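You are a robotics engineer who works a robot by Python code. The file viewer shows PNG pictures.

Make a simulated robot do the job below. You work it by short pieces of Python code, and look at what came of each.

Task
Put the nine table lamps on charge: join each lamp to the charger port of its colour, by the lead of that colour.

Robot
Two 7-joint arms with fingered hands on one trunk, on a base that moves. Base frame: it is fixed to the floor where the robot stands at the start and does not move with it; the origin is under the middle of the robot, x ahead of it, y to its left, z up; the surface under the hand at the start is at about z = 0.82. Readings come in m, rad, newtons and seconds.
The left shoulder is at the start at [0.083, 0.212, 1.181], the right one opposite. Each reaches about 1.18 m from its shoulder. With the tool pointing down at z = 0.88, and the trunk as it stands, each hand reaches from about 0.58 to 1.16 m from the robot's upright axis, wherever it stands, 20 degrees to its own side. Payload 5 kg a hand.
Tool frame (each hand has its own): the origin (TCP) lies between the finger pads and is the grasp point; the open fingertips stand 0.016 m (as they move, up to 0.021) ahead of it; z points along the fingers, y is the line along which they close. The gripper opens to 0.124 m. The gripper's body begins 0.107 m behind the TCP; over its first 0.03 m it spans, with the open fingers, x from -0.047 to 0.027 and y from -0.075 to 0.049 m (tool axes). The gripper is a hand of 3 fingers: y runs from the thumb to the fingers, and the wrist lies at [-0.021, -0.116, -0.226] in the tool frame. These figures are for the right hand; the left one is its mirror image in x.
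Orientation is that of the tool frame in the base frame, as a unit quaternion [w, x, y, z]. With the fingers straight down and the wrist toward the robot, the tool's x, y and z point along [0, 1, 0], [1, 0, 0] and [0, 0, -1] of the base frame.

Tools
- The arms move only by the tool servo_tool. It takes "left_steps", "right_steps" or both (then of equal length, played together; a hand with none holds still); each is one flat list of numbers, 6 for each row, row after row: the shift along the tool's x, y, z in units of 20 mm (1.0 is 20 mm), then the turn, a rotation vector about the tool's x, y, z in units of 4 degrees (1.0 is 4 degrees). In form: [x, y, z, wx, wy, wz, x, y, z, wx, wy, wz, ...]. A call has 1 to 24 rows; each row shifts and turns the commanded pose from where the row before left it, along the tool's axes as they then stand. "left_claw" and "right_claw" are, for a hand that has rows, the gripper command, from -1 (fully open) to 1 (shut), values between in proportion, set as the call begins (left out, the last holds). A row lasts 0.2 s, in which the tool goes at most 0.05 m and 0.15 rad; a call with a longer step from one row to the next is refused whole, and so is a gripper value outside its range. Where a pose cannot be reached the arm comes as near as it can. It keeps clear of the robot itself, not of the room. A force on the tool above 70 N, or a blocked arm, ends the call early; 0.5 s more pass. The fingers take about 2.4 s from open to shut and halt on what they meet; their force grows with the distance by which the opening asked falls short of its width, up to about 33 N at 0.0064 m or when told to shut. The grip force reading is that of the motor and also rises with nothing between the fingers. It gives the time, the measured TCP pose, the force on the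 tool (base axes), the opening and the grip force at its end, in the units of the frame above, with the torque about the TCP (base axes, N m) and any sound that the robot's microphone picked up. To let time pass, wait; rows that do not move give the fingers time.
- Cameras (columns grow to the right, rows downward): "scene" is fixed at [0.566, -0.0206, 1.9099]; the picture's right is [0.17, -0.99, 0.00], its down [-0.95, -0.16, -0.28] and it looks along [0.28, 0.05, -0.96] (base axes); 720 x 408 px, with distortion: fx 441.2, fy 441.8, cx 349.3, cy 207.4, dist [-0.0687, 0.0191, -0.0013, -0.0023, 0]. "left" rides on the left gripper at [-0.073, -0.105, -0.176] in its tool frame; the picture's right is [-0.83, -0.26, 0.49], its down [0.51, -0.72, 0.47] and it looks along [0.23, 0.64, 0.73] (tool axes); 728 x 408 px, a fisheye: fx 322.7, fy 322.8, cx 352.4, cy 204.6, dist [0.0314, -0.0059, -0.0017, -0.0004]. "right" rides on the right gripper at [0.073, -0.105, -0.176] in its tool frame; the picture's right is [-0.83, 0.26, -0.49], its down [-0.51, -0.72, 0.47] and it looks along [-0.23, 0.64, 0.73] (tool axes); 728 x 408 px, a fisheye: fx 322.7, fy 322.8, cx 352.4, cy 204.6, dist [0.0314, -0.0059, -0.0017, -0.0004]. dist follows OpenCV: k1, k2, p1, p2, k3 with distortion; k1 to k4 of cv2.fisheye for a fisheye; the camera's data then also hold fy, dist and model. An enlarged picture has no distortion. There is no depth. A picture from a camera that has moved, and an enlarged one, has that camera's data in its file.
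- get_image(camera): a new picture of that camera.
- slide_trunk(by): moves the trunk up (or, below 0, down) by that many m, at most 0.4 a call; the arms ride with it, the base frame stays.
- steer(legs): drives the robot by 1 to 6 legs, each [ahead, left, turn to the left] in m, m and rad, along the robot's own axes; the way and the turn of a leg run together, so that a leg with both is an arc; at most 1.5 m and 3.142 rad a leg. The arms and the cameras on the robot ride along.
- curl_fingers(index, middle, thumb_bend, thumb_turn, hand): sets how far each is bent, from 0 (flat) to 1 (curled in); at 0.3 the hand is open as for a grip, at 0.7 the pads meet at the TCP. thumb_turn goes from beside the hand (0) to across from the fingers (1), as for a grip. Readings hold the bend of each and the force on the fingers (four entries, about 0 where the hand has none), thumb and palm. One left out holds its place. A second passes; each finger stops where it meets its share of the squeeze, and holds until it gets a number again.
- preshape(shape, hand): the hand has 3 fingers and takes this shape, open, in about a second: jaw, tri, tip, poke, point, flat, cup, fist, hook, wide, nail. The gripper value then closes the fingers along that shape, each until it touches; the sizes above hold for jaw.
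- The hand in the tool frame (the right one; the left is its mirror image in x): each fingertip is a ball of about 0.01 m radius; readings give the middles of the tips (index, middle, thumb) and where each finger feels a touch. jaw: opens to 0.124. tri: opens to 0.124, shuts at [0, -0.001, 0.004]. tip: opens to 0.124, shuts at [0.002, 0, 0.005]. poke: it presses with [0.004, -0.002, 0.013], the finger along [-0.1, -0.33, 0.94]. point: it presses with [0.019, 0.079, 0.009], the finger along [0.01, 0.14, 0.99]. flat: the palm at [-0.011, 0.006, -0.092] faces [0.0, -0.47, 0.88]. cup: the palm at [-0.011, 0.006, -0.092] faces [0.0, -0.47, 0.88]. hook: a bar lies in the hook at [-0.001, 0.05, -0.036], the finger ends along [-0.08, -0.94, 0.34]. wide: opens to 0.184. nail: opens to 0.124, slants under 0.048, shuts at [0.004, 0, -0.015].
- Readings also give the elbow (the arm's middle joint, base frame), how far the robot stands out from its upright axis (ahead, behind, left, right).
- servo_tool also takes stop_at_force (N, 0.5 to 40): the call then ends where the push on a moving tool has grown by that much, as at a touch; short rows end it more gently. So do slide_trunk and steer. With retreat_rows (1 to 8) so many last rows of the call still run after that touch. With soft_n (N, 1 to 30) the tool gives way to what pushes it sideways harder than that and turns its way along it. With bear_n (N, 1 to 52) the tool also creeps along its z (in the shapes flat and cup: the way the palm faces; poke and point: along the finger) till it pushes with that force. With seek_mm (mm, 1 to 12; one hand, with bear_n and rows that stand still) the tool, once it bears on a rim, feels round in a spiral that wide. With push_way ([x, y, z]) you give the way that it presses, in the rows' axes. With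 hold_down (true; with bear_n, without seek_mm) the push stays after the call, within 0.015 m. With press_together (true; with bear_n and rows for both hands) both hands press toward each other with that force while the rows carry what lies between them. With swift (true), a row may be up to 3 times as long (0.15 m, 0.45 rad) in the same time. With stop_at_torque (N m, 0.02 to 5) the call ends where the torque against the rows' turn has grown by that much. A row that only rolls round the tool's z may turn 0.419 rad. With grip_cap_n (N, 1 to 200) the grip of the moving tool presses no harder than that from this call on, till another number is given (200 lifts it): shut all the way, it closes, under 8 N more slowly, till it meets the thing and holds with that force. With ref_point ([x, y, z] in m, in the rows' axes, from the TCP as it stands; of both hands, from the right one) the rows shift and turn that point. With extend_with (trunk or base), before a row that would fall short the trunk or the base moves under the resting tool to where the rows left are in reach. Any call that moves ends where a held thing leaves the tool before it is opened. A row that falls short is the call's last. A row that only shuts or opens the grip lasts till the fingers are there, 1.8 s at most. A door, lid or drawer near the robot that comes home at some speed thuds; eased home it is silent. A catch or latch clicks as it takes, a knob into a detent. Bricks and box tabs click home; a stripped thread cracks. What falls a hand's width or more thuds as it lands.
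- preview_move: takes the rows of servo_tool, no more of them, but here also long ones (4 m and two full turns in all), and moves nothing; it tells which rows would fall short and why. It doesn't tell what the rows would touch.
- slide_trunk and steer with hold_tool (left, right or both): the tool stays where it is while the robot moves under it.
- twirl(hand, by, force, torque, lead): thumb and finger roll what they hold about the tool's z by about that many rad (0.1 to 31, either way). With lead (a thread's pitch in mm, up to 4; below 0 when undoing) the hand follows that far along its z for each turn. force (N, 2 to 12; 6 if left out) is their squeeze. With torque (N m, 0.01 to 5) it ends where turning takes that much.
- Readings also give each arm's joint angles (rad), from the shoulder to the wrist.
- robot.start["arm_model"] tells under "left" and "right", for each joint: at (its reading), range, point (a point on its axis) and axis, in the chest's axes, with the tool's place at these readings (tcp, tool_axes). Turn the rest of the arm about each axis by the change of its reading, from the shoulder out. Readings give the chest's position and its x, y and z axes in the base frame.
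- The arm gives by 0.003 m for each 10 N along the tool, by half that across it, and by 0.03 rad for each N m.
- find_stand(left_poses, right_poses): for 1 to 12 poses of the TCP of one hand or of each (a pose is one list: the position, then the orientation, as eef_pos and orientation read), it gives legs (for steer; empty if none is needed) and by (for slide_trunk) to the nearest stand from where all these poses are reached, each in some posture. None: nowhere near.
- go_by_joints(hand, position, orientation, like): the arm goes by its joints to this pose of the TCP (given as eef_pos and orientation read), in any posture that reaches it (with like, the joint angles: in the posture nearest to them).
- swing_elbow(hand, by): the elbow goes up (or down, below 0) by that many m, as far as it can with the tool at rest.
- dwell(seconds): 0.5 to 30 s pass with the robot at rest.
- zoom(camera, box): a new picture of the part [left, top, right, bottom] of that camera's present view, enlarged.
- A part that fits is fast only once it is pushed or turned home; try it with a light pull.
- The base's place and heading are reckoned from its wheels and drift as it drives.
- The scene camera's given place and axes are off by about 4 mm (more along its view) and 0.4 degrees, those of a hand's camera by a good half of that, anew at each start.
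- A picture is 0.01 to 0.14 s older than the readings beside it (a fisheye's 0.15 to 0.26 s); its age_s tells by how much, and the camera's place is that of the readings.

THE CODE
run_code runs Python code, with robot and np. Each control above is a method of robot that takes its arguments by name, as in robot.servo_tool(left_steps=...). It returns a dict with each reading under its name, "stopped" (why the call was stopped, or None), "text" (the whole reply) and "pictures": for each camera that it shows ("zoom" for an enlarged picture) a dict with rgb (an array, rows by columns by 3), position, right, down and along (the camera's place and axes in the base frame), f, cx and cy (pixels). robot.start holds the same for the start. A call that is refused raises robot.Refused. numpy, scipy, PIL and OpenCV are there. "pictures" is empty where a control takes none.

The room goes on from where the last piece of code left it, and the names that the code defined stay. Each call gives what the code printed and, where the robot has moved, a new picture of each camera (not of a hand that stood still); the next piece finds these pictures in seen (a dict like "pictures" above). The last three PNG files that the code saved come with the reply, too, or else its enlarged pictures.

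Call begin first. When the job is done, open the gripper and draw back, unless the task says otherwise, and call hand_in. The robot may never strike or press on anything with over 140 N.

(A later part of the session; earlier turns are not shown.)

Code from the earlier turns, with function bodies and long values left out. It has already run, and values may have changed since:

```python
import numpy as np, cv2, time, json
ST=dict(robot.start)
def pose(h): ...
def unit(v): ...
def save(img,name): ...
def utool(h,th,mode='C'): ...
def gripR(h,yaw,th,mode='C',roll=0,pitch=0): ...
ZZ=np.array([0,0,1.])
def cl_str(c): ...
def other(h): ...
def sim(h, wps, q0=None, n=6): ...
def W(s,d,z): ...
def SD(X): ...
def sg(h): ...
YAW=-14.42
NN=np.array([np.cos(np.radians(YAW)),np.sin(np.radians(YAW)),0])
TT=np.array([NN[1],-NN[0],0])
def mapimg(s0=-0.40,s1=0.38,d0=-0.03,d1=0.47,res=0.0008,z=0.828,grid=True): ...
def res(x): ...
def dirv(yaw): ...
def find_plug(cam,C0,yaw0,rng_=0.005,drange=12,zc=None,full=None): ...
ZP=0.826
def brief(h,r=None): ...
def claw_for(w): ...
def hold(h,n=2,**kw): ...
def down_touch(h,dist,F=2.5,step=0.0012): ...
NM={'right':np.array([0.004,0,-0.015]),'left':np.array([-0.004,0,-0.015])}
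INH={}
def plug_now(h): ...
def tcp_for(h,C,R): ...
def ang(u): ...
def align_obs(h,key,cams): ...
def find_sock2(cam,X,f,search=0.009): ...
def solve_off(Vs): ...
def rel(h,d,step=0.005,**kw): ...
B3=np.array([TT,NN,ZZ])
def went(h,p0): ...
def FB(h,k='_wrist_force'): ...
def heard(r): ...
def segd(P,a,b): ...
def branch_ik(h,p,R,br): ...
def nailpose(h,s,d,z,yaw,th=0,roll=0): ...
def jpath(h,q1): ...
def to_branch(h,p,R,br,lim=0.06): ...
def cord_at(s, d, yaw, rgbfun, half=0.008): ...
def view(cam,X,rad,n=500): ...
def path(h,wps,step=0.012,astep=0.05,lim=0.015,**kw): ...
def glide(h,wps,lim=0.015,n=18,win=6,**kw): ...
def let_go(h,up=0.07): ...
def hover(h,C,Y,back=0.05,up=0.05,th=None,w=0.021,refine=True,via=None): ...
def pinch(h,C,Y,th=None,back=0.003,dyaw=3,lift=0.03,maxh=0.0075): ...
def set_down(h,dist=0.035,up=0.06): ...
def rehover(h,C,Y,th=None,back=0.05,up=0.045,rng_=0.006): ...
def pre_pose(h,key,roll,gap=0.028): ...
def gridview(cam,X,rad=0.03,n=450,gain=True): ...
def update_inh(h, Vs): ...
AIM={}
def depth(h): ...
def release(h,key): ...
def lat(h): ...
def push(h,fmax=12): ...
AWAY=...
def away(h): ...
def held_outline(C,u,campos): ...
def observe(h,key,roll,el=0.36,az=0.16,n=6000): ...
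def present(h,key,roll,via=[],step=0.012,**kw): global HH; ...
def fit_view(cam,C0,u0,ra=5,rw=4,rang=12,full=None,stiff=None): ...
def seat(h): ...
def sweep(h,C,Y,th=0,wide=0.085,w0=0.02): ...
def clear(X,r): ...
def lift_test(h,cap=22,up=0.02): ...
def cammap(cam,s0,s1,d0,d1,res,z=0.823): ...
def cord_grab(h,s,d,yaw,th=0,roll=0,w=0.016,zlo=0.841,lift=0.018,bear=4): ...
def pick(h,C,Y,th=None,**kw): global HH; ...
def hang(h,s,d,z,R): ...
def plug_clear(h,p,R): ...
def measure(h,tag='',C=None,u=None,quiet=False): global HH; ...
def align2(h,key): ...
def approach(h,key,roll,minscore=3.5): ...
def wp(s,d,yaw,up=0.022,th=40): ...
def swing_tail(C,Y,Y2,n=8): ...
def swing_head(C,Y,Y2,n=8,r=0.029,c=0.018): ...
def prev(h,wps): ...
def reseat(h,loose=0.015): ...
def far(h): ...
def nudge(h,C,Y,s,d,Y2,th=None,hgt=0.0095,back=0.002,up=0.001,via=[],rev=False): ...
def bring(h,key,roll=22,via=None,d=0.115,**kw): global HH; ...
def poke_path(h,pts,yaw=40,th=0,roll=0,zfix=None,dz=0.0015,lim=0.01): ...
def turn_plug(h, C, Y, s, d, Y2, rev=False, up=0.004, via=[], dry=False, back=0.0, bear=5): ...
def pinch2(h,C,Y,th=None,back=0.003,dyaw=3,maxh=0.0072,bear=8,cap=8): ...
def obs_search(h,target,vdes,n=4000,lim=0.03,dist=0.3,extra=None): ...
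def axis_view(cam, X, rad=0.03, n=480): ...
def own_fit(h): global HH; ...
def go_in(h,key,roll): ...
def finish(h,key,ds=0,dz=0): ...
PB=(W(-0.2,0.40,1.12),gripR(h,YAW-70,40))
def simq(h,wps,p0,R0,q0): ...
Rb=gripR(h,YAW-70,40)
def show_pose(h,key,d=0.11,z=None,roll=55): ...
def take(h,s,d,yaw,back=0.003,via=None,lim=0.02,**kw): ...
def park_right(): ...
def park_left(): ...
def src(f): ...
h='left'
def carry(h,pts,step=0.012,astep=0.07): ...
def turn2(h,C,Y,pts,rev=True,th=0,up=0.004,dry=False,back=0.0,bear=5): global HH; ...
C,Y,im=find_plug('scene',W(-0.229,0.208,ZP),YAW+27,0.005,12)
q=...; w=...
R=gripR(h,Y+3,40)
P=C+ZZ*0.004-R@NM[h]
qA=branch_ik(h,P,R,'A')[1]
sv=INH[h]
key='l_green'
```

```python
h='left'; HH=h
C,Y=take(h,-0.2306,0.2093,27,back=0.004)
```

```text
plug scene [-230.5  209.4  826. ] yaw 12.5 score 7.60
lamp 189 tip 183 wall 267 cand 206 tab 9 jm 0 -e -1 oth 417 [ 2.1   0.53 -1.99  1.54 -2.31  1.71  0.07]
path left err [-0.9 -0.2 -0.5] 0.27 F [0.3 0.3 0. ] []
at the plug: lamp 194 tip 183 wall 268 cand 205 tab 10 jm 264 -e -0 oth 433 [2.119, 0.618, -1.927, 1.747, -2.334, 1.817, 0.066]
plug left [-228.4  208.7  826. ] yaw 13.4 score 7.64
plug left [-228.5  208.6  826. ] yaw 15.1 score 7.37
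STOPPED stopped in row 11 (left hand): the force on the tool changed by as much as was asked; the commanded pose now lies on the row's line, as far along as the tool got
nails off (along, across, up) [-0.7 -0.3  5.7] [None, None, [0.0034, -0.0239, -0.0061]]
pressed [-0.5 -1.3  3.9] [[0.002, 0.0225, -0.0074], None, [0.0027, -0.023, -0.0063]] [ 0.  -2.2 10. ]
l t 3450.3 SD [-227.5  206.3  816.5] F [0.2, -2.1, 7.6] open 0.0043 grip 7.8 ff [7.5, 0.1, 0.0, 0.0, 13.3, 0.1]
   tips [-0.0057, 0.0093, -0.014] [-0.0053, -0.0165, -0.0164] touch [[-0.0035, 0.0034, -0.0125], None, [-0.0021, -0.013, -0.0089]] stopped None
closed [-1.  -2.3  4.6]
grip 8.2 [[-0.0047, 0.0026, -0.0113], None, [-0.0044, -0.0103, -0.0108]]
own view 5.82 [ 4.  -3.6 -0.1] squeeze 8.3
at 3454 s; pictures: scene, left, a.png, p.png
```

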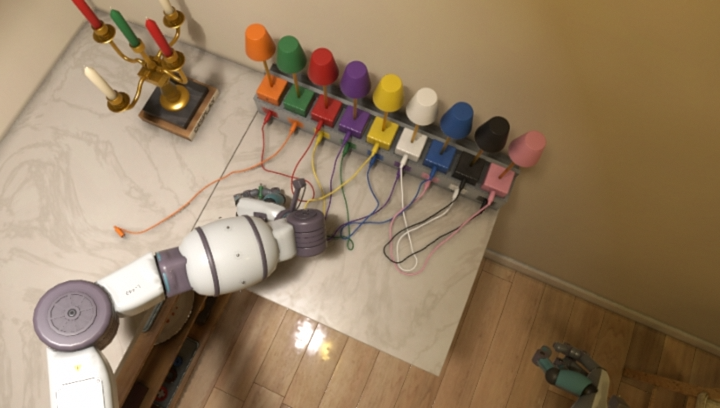

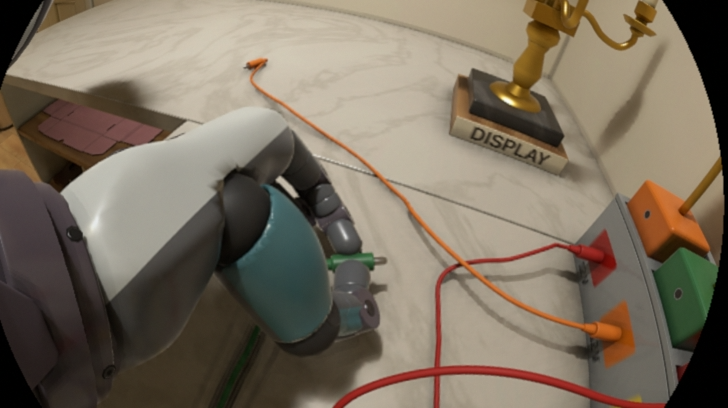

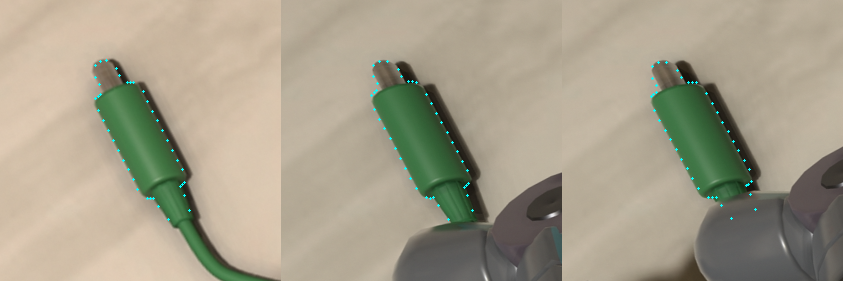

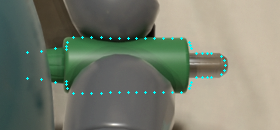

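```python
key='l_green'
path('right',[(W(0.2,0.27,1.02),AWAY['right'][1])],step=0.04,astep=0.13)
R=gripR(h,YAW+10,40)
bring(h,key,24,via=[(tcp_for(h,W(-0.232,0.19,0.91),R),R)])
```

```text
path right err [1.2 0.2 2. ] 0.26 F [-0.8  0.6  0.5] []
lamp 22 tip -5 wall 80 cand 120 tab 62 jm 351 -e -0 oth 171 [ 2.11  0.46 -1.76  1.03 -2.    1.11 -0.66]
path left err [-0.9 -1.9  1.1] 0.18 F [-0.4  0.7 -0.5] []
[[-0.0055, 0.0025, -0.009], None, [-0.0043, -0.0081, -0.0094]]
final pose lamp 21 tip -5 wall 80 cand 134 tab 90 jm 0.74 e 0.0000
obs cost 0.01 cam [0.097  0.0929 1.0345] tcp [-0.0922  0.1226  0.918 ] lamp 79 tip 101 wall 157 cand 323 tab 40 jm 316 -e -0 oth 101
path right err [ 0.6  0.6 -3.3] 0.44 F [ 0.5  0.1 -0.1] []
 [6.1, 6.5] in hand [-5.7 -3.9 -8.4] [-0.901 -0.081  0.426] tilt 25.3 yaw +11.0 pitch +6.9
  side view offset [ 0.4 -3.1 -0.4]
 [6.5, 6.4] in hand [-6.2 -4.2 -8.7] [-0.913 -0.096  0.397] tilt 23.5 yaw +12.0 pitch +8.7
  side view offset [ 0.4 -3.1 -0.5]
14 {} lamp -2 tip -3 wall 71 cand 127 tab 101 jm 678 -e -0 oth 94
24 {'p_orange': 27} lamp 1 tip -3 wall 71 cand 124 tab 94 jm 727 -e -0 oth 102
32 {'p_orange': 24} lamp -4 tip -3 wall 71 cand 119 tab 88 jm 671 -e -0 oth 102
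at 3466 s; pictures: scene, right, left, b.png
```

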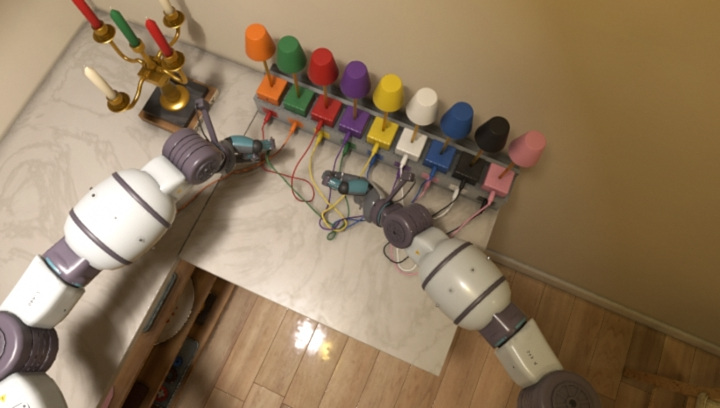

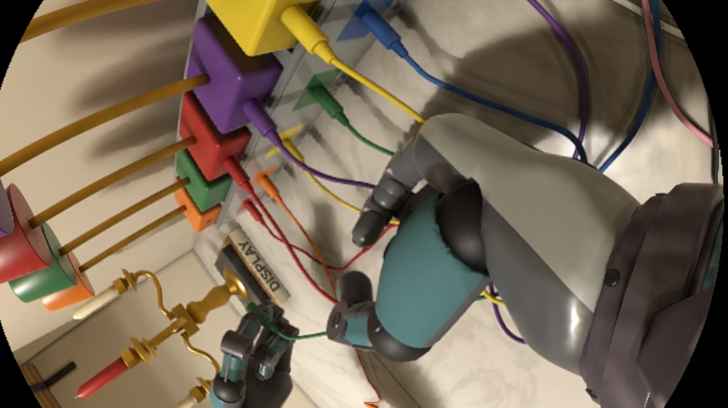

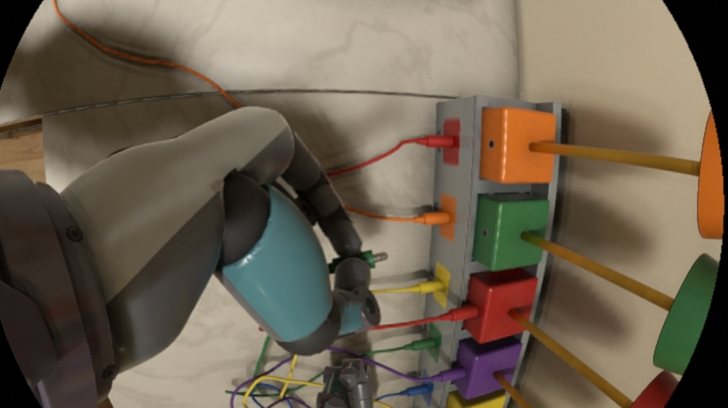

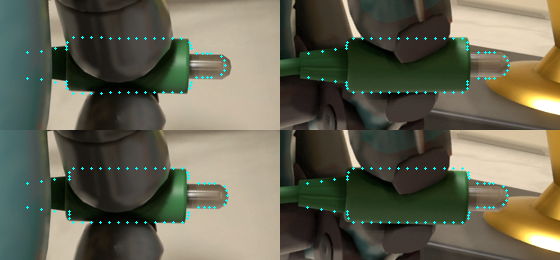

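```python
park_right(); hold('right',2)
save(mapimg(-0.30,0.20,-0.03,0.32,0.0005),'m.png')
save(np.hstack([gridview('left',W(-0.04,0.21,0.83),0.08,500),gridview('scene',W(-0.04,0.21,0.83),0.08,500)]),'a.png')
print(hold(h,3).get(h+'_touch'),FB(h,'_mean force'))
```

```text
path right err [2.8 0.8 2.5] 0.27 F [-0.2  0.6  0.6] []
[[-0.0029, 0.0017, -0.008], None, [-0.0045, -0.008, -0.0112]] [ 0.5 -0.1 -0.2]
at 3470 s; pictures: scene, right, m.png, a.png
```

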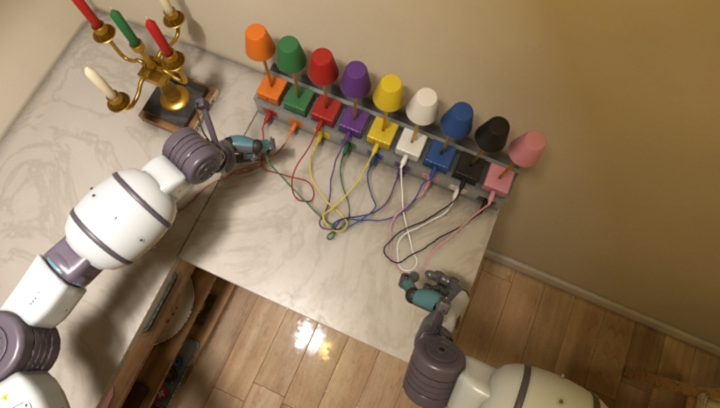

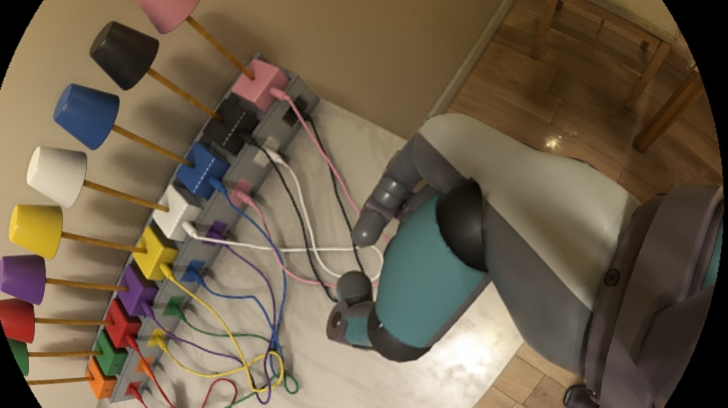

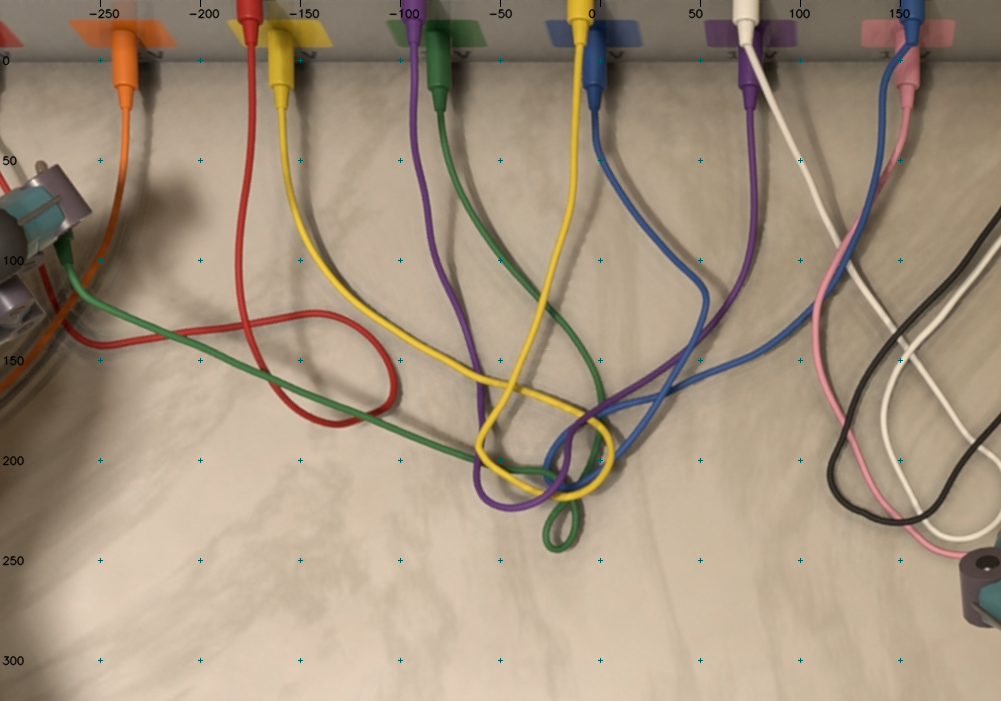

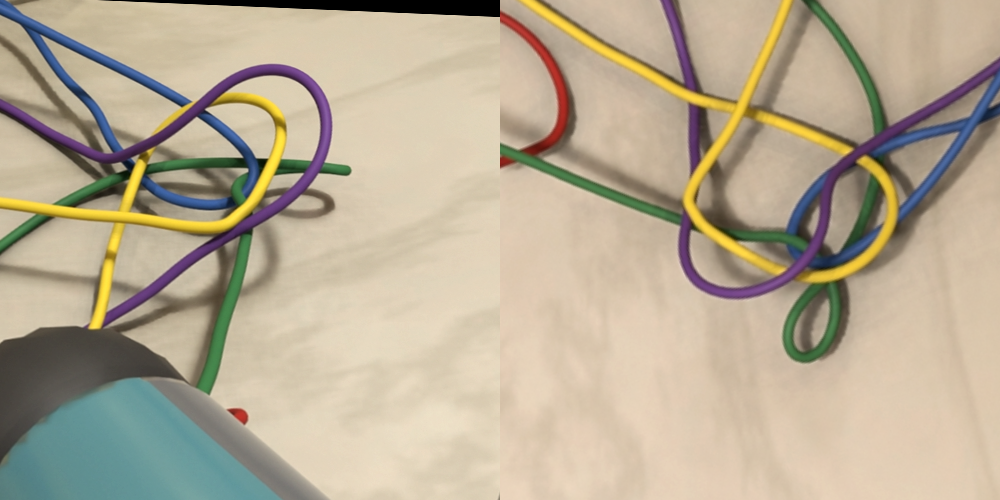

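```python
def carry(h,pts,step=0.012,astep=0.07,th=40,dry=False):
    w=[]
    for s,d,z,y in pts:
        R=gripR(h,YAW+y,th); w.append((tcp_for(h,W(s,d,z),R),R))
    c,q=sim(h,w); print(cl_str(c),np.round(q,2))
    if dry: return
    assert min(c['lamp'],c['cand'],c['wall'],c['oth'])>0.025 and c['-e']>-0.003
    path(h,w,step=step,astep=astep); print(hold(h,2).get(h+'_touch'),FB(h,'_mean force'))
pts=[(-0.245,0.15,0.885,20),(-0.29,0.135,0.868,32),(-0.345,0.115,0.862,35)]
carry(h,pts,step=0.007,th=30)
save(mapimg(-0.40,0.20,-0.03,0.32,0.0006),'m.png')
```

```text
lamp 55 tip 96 wall 140 cand 65 tab 51 jm 380 -e -0 oth 201 [ 2.12  0.44 -1.96  1.02 -2.11  1.57 -0.35]
path left err [ 0.5 -0.9 -1.2] 0.5 F [0.8 0.8 0.2] []
[[-0.0054, 0.0017, -0.008], None, [-0.0041, -0.0074, -0.0101]] [ 0.1  0.2 -0.3]
at 3478 s; pictures: scene, left, m.png
```

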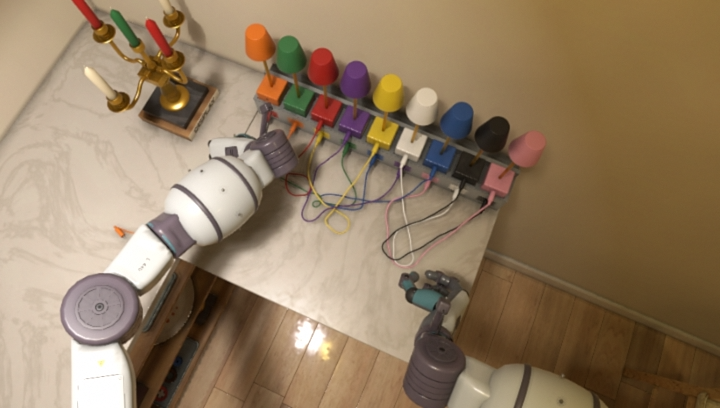

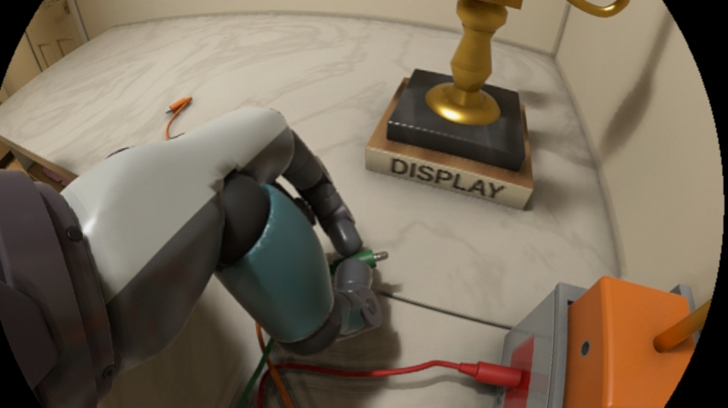

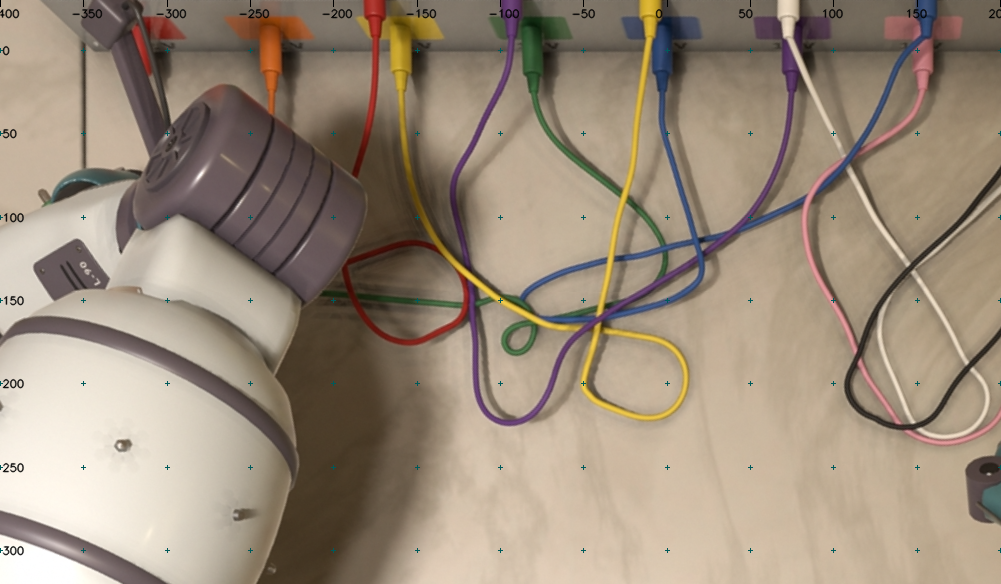

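```python
carry(h,[(-0.368,0.112,0.850,33)],step=0.006,th=42)
reseat(h)
```

```text
lamp 74 tip 92 wall 157 cand 41 tab 31 jm 480 -e -0 oth 296 [ 2.09  0.49 -1.99  1.12 -2.3   1.48 -0.16]
path left err [0.1 0.8 1.8] 0.37 F [ 0.5  0.4 -0.4] []
[[-0.0051, 0.0021, -0.0073], None, [-0.0046, -0.0083, -0.0104]] [ 0.8 -0.2 -0.1]
STOPPED stopped in row 20 (left hand): the force on the tool changed by as much as was asked; the commanded pose now lies on the row's line, as far along as the tool got
touch at [-368.4  118.1  834. ] [[-0.0051, 0.002, -0.0081], None, [-0.0053, -0.0089, -0.0101]]
pressed [-366.9  118.   830.4] [[0.0022, 0.0211, -0.0072], None, [0.0021, -0.0201, -0.0064]] 0.0154
l t 3489.5 SD [-373.   112.3  815.5] F [0.3, -2.3, 8.1] open 0.0074 grip 8.2 ff [6.6, 0.0, 0.0, 0.0, 11.1, 0.0]
   tips [-0.006, 0.0113, -0.0148] [-0.0049, -0.0153, -0.0175] touch [[-0.0031, 0.0074, -0.0127], None, [0.0007, -0.0118, -0.0126]] stopped None
grip 9.2 [[-0.0012, 0.0027, -0.0077], None, [0.0009, -0.0043, -0.0113]]
own view 2.96 [-2.3  2.  -0.4]
at 3494 s; pictures: scene, left, p.png, a.png
```

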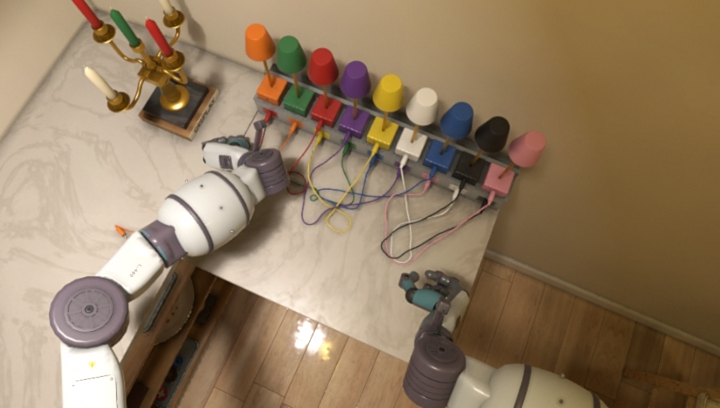

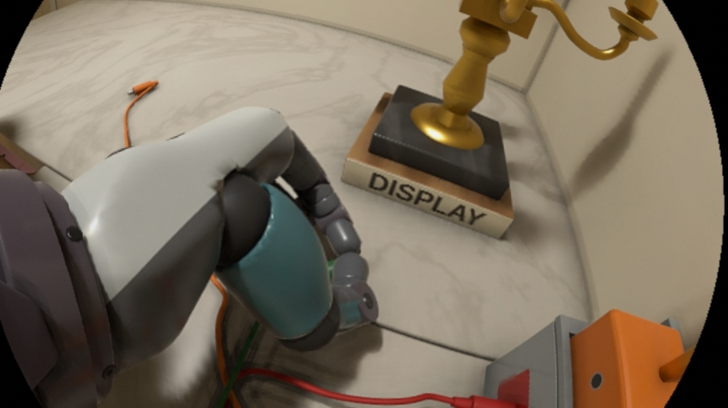

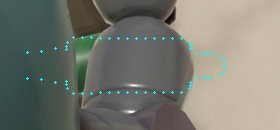

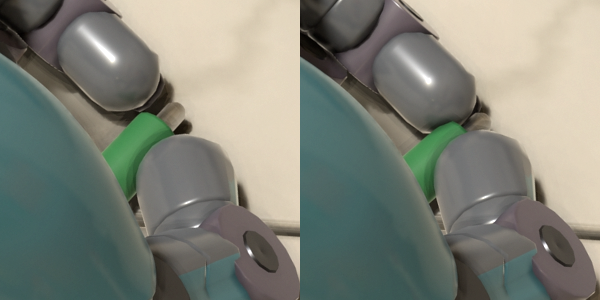

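```python
p,R=pose(h); r=down_touch(h,(p+R@NM[h])[2]-0.829,F=2.0); print(r.get(h+'_touch'))
hold(h,4,claw=claw_for(0.024),grip_cap_n=200); rel(h,ZZ*0.02,step=0.005); rel(h,ZZ*0.04,step=0.015)
p,R=pose(h); path(h,[(p-NN*0.15+ZZ*0.05+TT*0.03,R),(W(-0.33,0.52,1.08),gripR('left',YAW-10,40))],step=0.035,astep=0.12); hold(h)
save(mapimg(-0.55,0.20,-0.03,0.47,0.0007),'m.png')
```

```text
STOPPED stopped in row 14 (left hand): the held thing left the tool; the commanded pose is now the measured one
None
path left err [ 0.  -2.  -0.7] 0.22 F [0.4 0.  0.6] []
at 3506 s; pictures: scene, left, m.png
```

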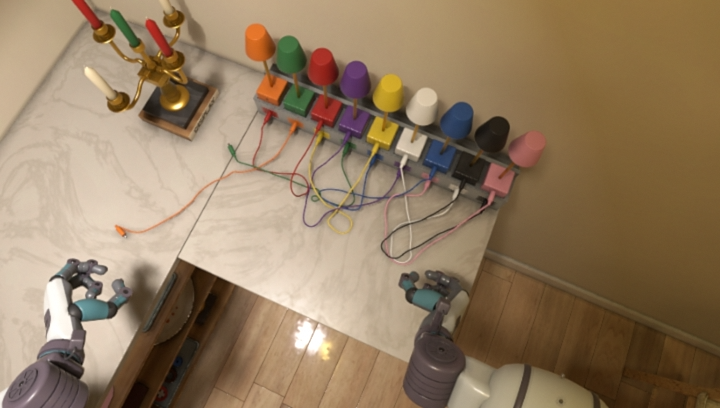

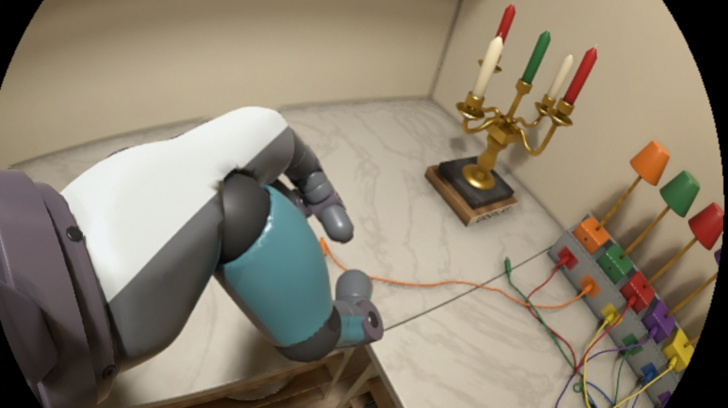

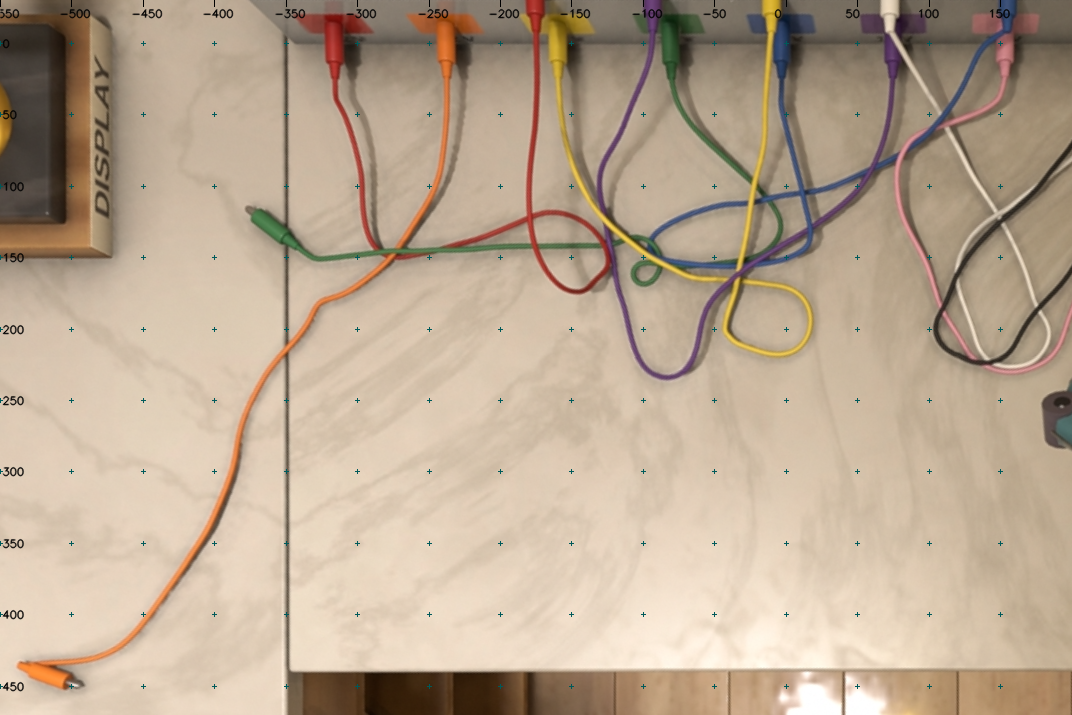

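```python
C,Y,im=find_plug('scene',W(-0.363,0.126,ZP),YAW+52,0.005,12); print(Y-YAW); save(im,'a.png')
for y in (45,50,55):
    R=gripR(h,YAW+y,40); w,q=sim(h,[(C+ZZ*0.13-dirv(Y)*0.05-R@NM[h],R),(C+ZZ*0.05-dirv(Y)*0.05-R@NM[h],R),(C+ZZ*0.004-R@NM[h],R)]); print(y,cl_str(w),np.round(q,2))
    w,q=sim(h,[(C+ZZ*0.13-dirv(Y)*0.01-R@NM[h],R),(C+ZZ*0.05-dirv(Y)*0.04-R@NM[h],R),(C+ZZ*0.004-R@NM[h],R)]); print(y,cl_str(w),np.round(q,2))
```

```text
plug scene [-361.1  128.1  826. ] yaw 37.7 score 7.49
52.07105971321592
45 lamp 79 tip 98 wall 151 cand 56 tab 9 jm 98 -e -0 oth 246 [ 2.05  0.38 -2.02  0.93 -2.16  1.57 -0.09]
45 lamp 79 tip 98 wall 151 cand 56 tab 9 jm 100 -e -0 oth 255 [ 2.04  0.38 -2.    0.93 -2.18  1.58 -0.1 ]
50 lamp 70 tip 98 wall 140 cand 58 tab 9 jm 97 -e -0 oth 248 [ 2.04  0.32 -2.04  0.84 -2.1   1.6  -0.08]
50 lamp 70 tip 98 wall 140 cand 58 tab 9 jm 100 -e -0 oth 259 [ 2.03  0.33 -2.02  0.84 -2.12  1.61 -0.08]
55 lamp 58 tip 97 wall 129 cand 60 tab 9 jm 97 -e -0 oth 249 [ 2.03  0.27 -2.06  0.72 -2.04  1.63 -0.07]
55 lamp 58 tip 97 wall 129 cand 60 tab 9 jm 99 -e -0 oth 265 [ 2.02  0.27 -2.03  0.72 -2.07  1.64 -0.07]
at 3506 s; pictures: a.png
```

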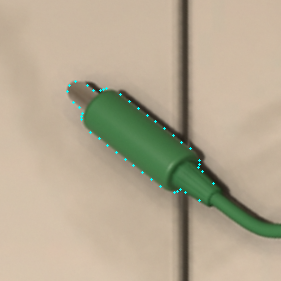

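```python
C,Y=take(h,-0.361,0.128,52,back=0.004)
```

```text
plug scene [-361.1  128.1  826. ] yaw 37.5 score 7.51
lamp 58 tip 97 wall 130 cand 60 tab 9 jm 97 -e -0 oth 249 [ 2.03  0.27 -2.06  0.72 -2.04  1.63 -0.07]
path left err [ 1.   2.2 -3.2] 0.39 F [ 1.2 -0.1 -0.3] []
at the plug: lamp 66 tip 97 wall 136 cand 59 tab 10 jm 286 -e -0 oth 277 [2.089, 0.419, -1.915, 1.084, -2.157, 1.794, 0.009]
plug left [-358.7  129.2  826. ] yaw 36.6 score 7.37
plug left [-358.3  126.9  826. ] yaw 38.1 score 7.35
STOPPED stopped in row 13 (left hand): the force on the tool changed by as much as was asked; the commanded pose now lies on the row's line, as far along as the tool got
nails off (along, across, up) [0.7 0.8 6.8] [None, None, [0.0043, -0.0245, -0.006]]
pressed [0.5 1.5 5.1] [[0.0025, 0.0242, -0.0072], [0.0165, 0.0037, -0.0267], [0.0019, -0.0234, -0.0059]] [ 0.2 -0.1  7.3]
l t 3524.1 SD [-360.2  126.1  815.1] F [1.6, -0.9, 8.8] open 0.0065 grip 7.7 ff [8.8, 0.1, 0.0, 0.0, 13.0, 0.0]
   tips [-0.0059, 0.0094, -0.0145] [-0.0044, -0.0171, -0.0169] touch [[-0.0024, 0.0061, -0.012], None, [-0.0017, -0.0133, -0.0118]] stopped None
closed [-0.7  0.2  3.1]
grip 8.4 [[-0.0048, 0.0044, -0.0143], None, [-0.004, -0.0076, -0.0148]]
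own view 5.39 [-3.7 -4.7 -0.7] squeeze 8.6
at 3528 s; pictures: scene, left, a.png, p.png
```

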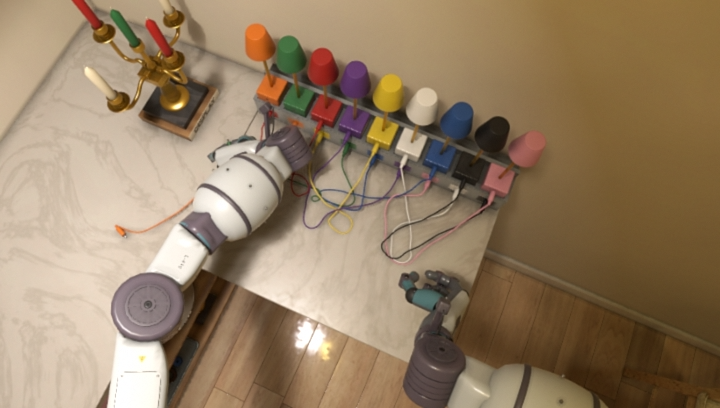

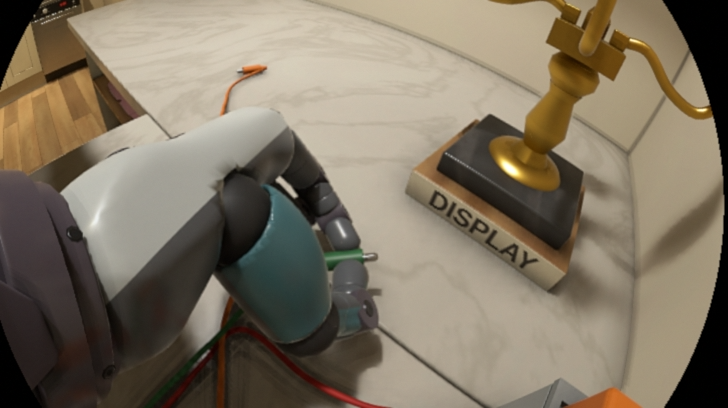

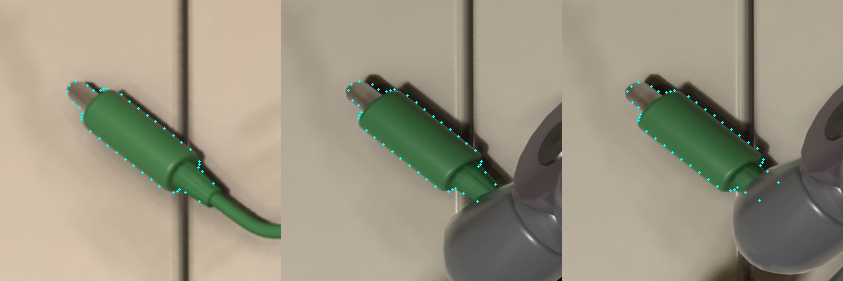

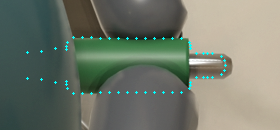

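```python
DN=list(utool(h,40)[1]); p,R=pose(h); u0=dirv(Y)
r=down_touch(h,(p+R@NM[h])[2]-0.826,F=2.5); p,R=pose(h); print('touch at',(SD(p+R@NM[h])*1000).round(1),r.get(h+'_touch'))
hold(h,4,claw=claw_for(0.019),grip_cap_n=200)
rel(h,ZZ*0.003,step=0.002); rel(h,-u0*0.005,step=0.002); hold(h,2)
r=down_touch(h,0.008,F=2.5); p,R=pose(h); print('touch at',(SD(p+R@NM[h])*1000).round(1),r.get(h+'_touch'))
G=p+R@NM[h]; G[2]=ZP
C1,Y1,im=find_plug(h,C,Y,0.004,8); print('plug ahead of nails by',((C1-G)@u0*1000).round(1),'across',((C1-G)@np.cross(ZZ,u0)*1000).round(1))
save(np.hstack([gridview(h,G,0.035,281),im]),'a.png')
```

```text
STOPPED stopped in row 21 (left hand): the force on the tool changed by as much as was asked; the commanded pose now lies on the row's line, as far along as the tool got
touch at [-356.6  129.1  830. ] [[-0.0048, 0.0041, -0.0136], None, [-0.0044, -0.0078, -0.0144]]
STOPPED stopped in row 5 (left hand): the force on the tool changed by as much as was asked; the commanded pose now lies on the row's line, as far along as the tool got
touch at [-351.7  132.6  832.7] [None, None, [0.0043, -0.0236, -0.0066]]
plug left [-355.6  127.9  826. ] yaw 38.5 score 6.18
plug ahead of nails by 5.9 across -1.4
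at 3538 s; pictures: scene, left, a.png
```

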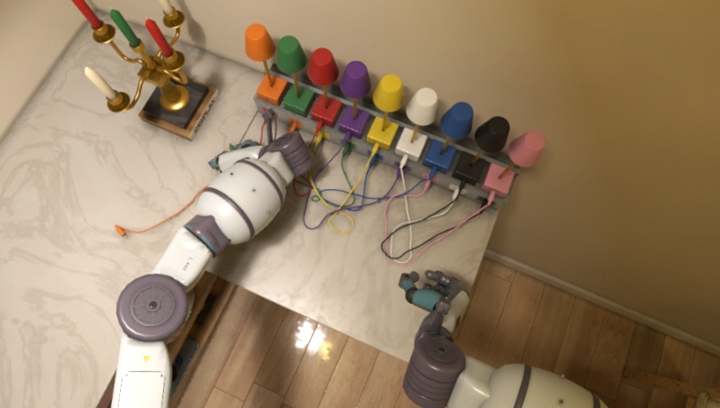

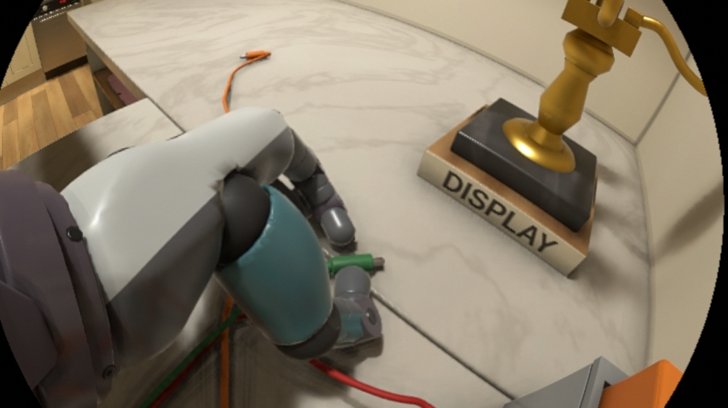

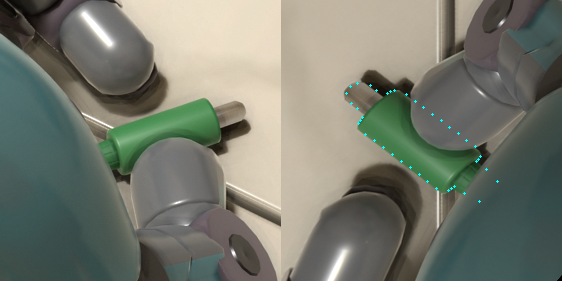

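```python
r=hold(h,6,bear_n=8,push_way=DN); p,R=pose(h); print('pressed',(SD(p+R@NM[h])*1000).round(1),r.get(h+'_touch'),ST[h+'_opening'])
r=hold(h,8,claw=1,grip_cap_n=8,bear_n=8,push_way=DN); brief(h,r)
lift_test(h,cap=24); hold(h,3,claw=1,grip_cap_n=24)
INH[h]=(np.array([0.0015*sg(h),-0.004,-0.008]),unit(utool(h,40)[0]+[0.02*sg(h),-0.1,-0.02]))
a=fit_view(h,*plug_now(h)); print('own view',round(a['score'],2),a['x'].round(1)); save(a['im'],'p.png'); own_fit(h)
```

```text
pressed [-351.3  134.   830.5] [[0.0022, 0.0225, -0.0067], None, [0.002, -0.0218, -0.0068]] 0.0197
l t 3542.7 SD [-356.5  128.   816. ] F [2.0, -0.9, 7.0] open 0.0051 grip 7.7 ff [6.0, 0.1, 0.0, 0.0, 12.9, 0.0]
   tips [-0.0062, 0.0095, -0.015] [-0.0058, -0.0159, -0.0173] touch [[-0.0042, 0.0033, -0.0129], None, [-0.0009, -0.0137, -0.0103]] stopped None
grip 8.5 [[-0.0038, 0.0034, -0.0113], None, [-0.0028, -0.0068, -0.0115]]
own view 6.13 [ 2.9 -3.  -0.4]
at 3547 s; pictures: scene, left, p.png
```

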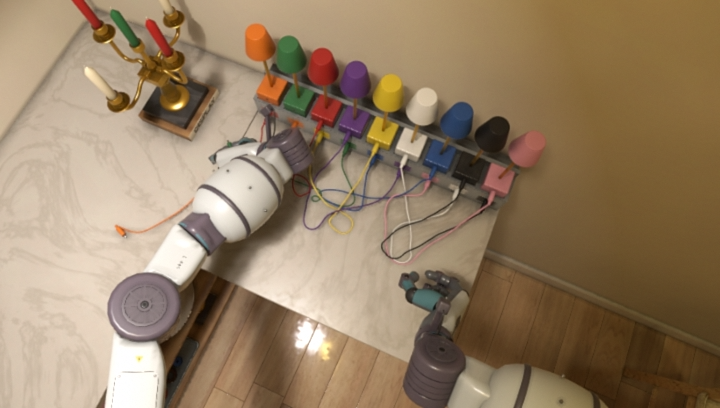

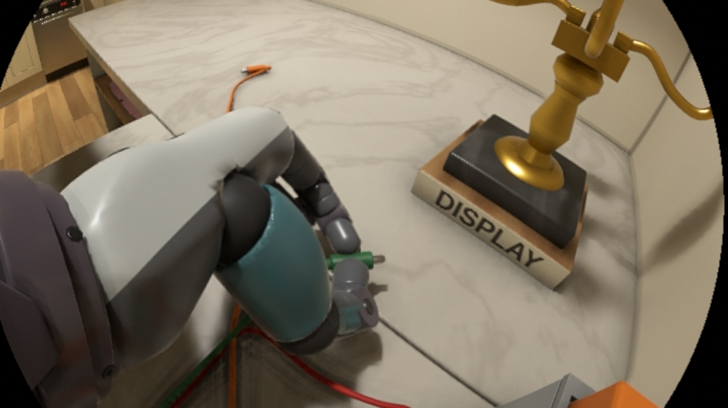

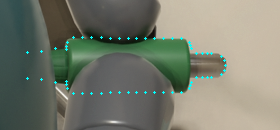

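```python
R=gripR(h,YAW+30,40)
bring(h,key,24,via=[(tcp_for(h,W(-0.32,0.13,0.905),R),R)],d=0.105)
```

```text
lamp 22 tip -6 wall 79 cand 80 tab 60 jm 339 -e -0 oth 251 [ 2.11  0.47 -1.73  1.04 -2.01  1.12 -0.69]
path left err [ 0.4  0.  -0.1] 0.23 F [-0.7  0.6 -0.7] []
[[-0.0037, 0.0028, -0.0117], None, [-0.0043, -0.0076, -0.0099]]
final pose lamp 20 tip -6 wall 79 cand 133 tab 90 jm 0.74 e 0.0000
obs cost 0.01 cam [0.0612 0.0899 1.0236] tcp [-0.1364  0.1095  0.9197] lamp 46 tip 84 wall 131 cand 274 tab 41 jm 236 -e -0 oth 63
path right err [ 2.4  1.9 -0.1] 0.33 F [-1.3 -1.1  0.3] []
 [6.3, 6.9] in hand [-5.1 -0.5 -7.9] [-0.851 -0.037  0.524] tilt 31.6 yaw +6.4 pitch +1.7
  side view offset [ 0.1 -1.3 -0.1]
 [6.5, 6.8] in hand [-5.  -0.5 -7.9] [-0.851 -0.037  0.525] tilt 31.7 yaw +6.4 pitch +1.7
  side view offset [ 0.1 -1.5 -0.1]
14 {} lamp 19 tip -5 wall 80 cand 128 tab 98 jm 764 -e -0 oth 44
24 {'p_orange': 28} lamp 18 tip -5 wall 80 cand 127 tab 91 jm 829 -e -0 oth 51
32 {'p_orange': 26} lamp 18 tip -5 wall 80 cand 123 tab 85 jm 861 -e -0 oth 52
at 3556 s; pictures: scene, right, left, b.png
```

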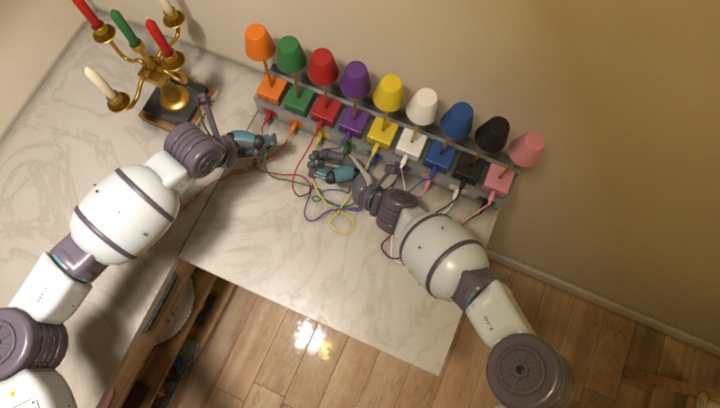

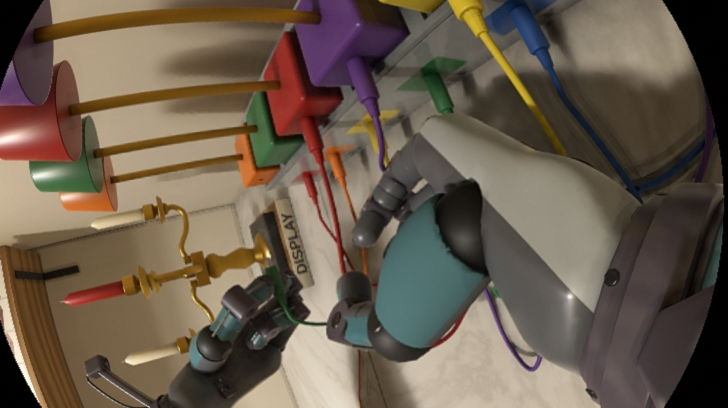

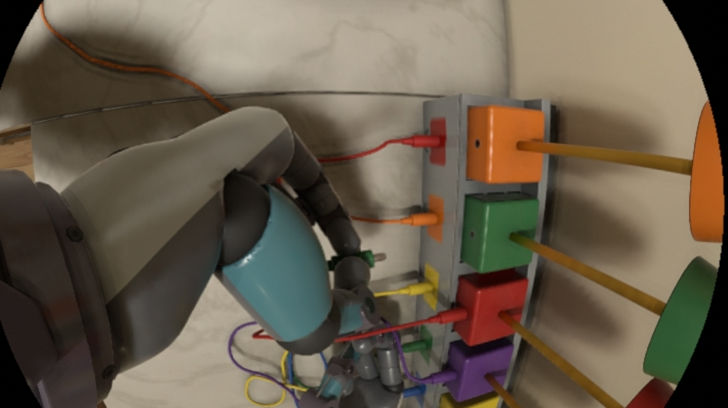

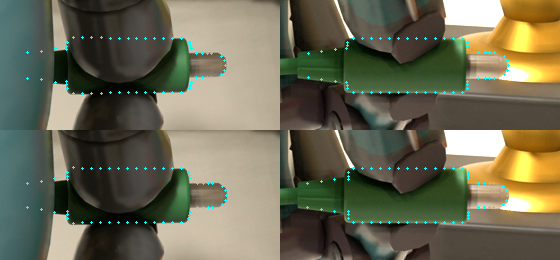

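```python
rel('right',TT*0.04+ZZ*0.02-NN*0.008,step=0.01); hold('right',2)
go_in(h,key,24)
print(hold(h,2).get(h+'_touch'))
```

```text
path left err [-0.4  1.5  0. ] 0.22 F [-0.6 -0.1 -0.2] []
lamp 18 tip -5 wall 80 cand 126 tab 91 jm 823 -e -0 oth 81 {'p_orange': 28}
  left score 6.14 x [ 1.2  1.4 -0.4] sock 0.86 [ 2.  -0.   2.6] wn [ 0.99 -0.13] e -1.1
  right score 6.81 x [1.5 1.9 0.1] sock 0.87 [ 3.1 -0.  -4.5] wn [ 0.38 -0.93] e -0.2
 off [-1.1 -0.  -0.3] gaps [19.8 20.9] lsq [-1.1 20.4 -0.3]
 left over [-0.6 -0.   1.1] gap 2.6
[[-0.0044, 0.0023, -0.0115], None, [-0.0042, -0.0077, -0.0092]]
at 3570 s; pictures: scene, right, left, b.png, c.png
```

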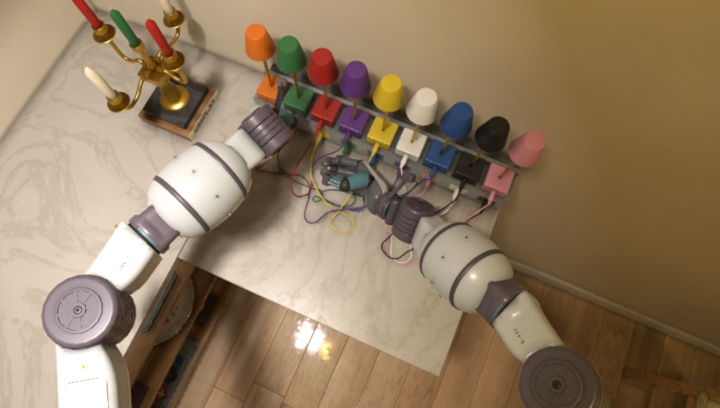

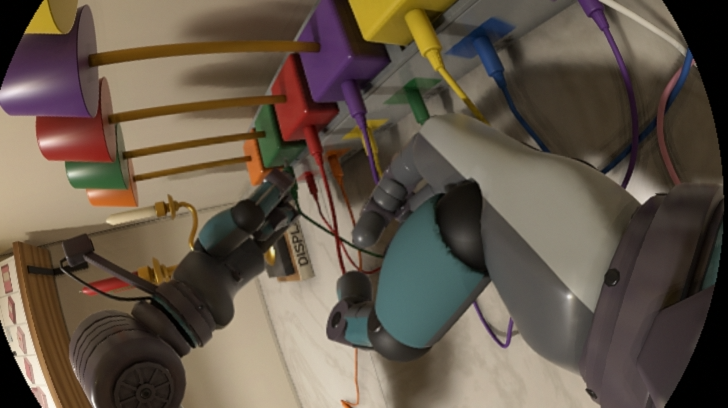

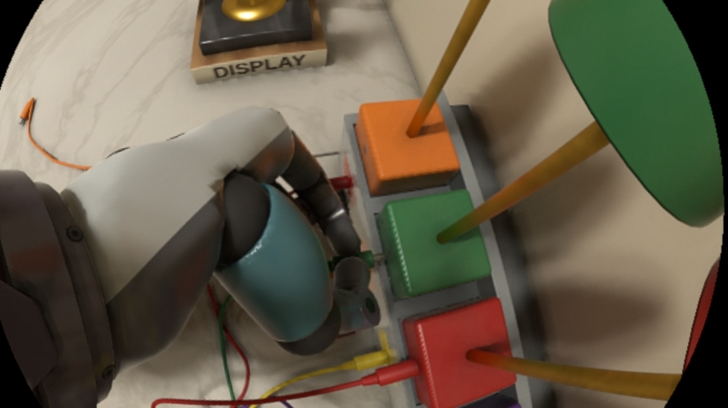

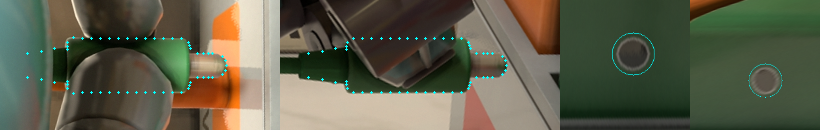

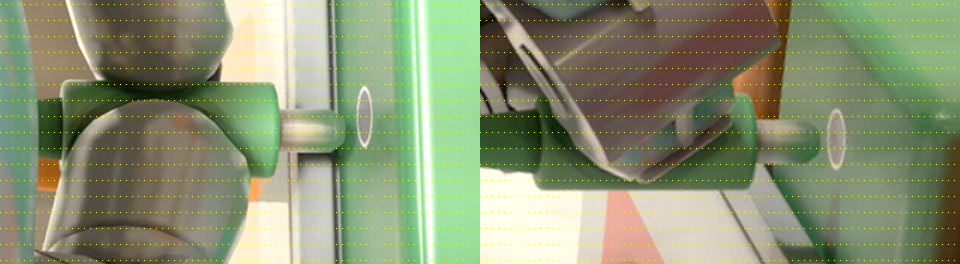

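```python
AIM[h]=pose(h)[0]-TT*0.0020-ZZ*0.0003
rel(h,lat(h)*0.85); hold(h,3)
print((B3@lat(h)*1000).round(1), depth(h))
C,u=plug_now(h); save(np.hstack([axis_view(c,C+u*0.010,0.03) for c in (h,other(h))]),'c.png')
```

```text
[ 0. -0.  0.] -1.9599492823881848
at 3571 s; pictures: scene, c.png
```

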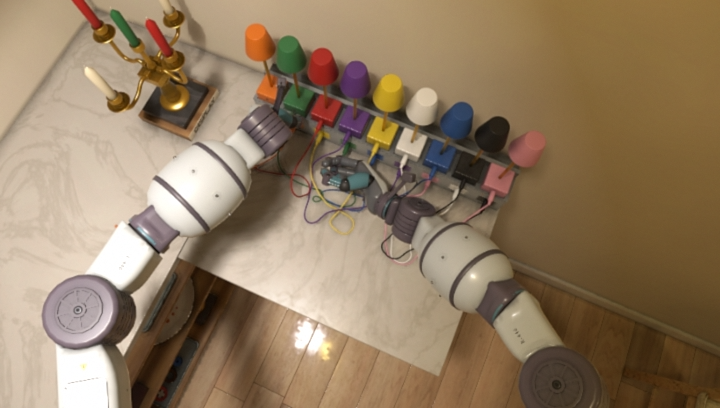

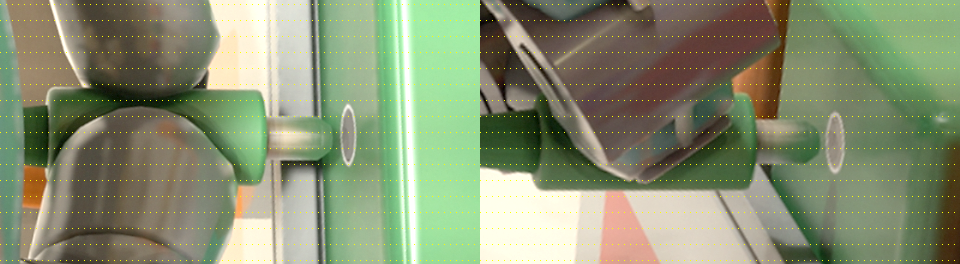

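```python
finish(h,key,-0.5,-0.1)
```

```text
0.7:(-0,-0,-0) 1.2:(0,-1,-0) 3.4:(0,-2,-0) 4.2:(2,-3,0) 6.2:(1,-6,-0) 7.7:(1,-7,1) 9.8:(-0,-6,-0) 11.3:(0,-8,1) ['heard: snap'] against aim [1.3 0.  2.1]
True
seated: +1.1 mm [  1.3 -12.4   1. ]
released []
at 3596 s; pictures: scene, left, d.png
```

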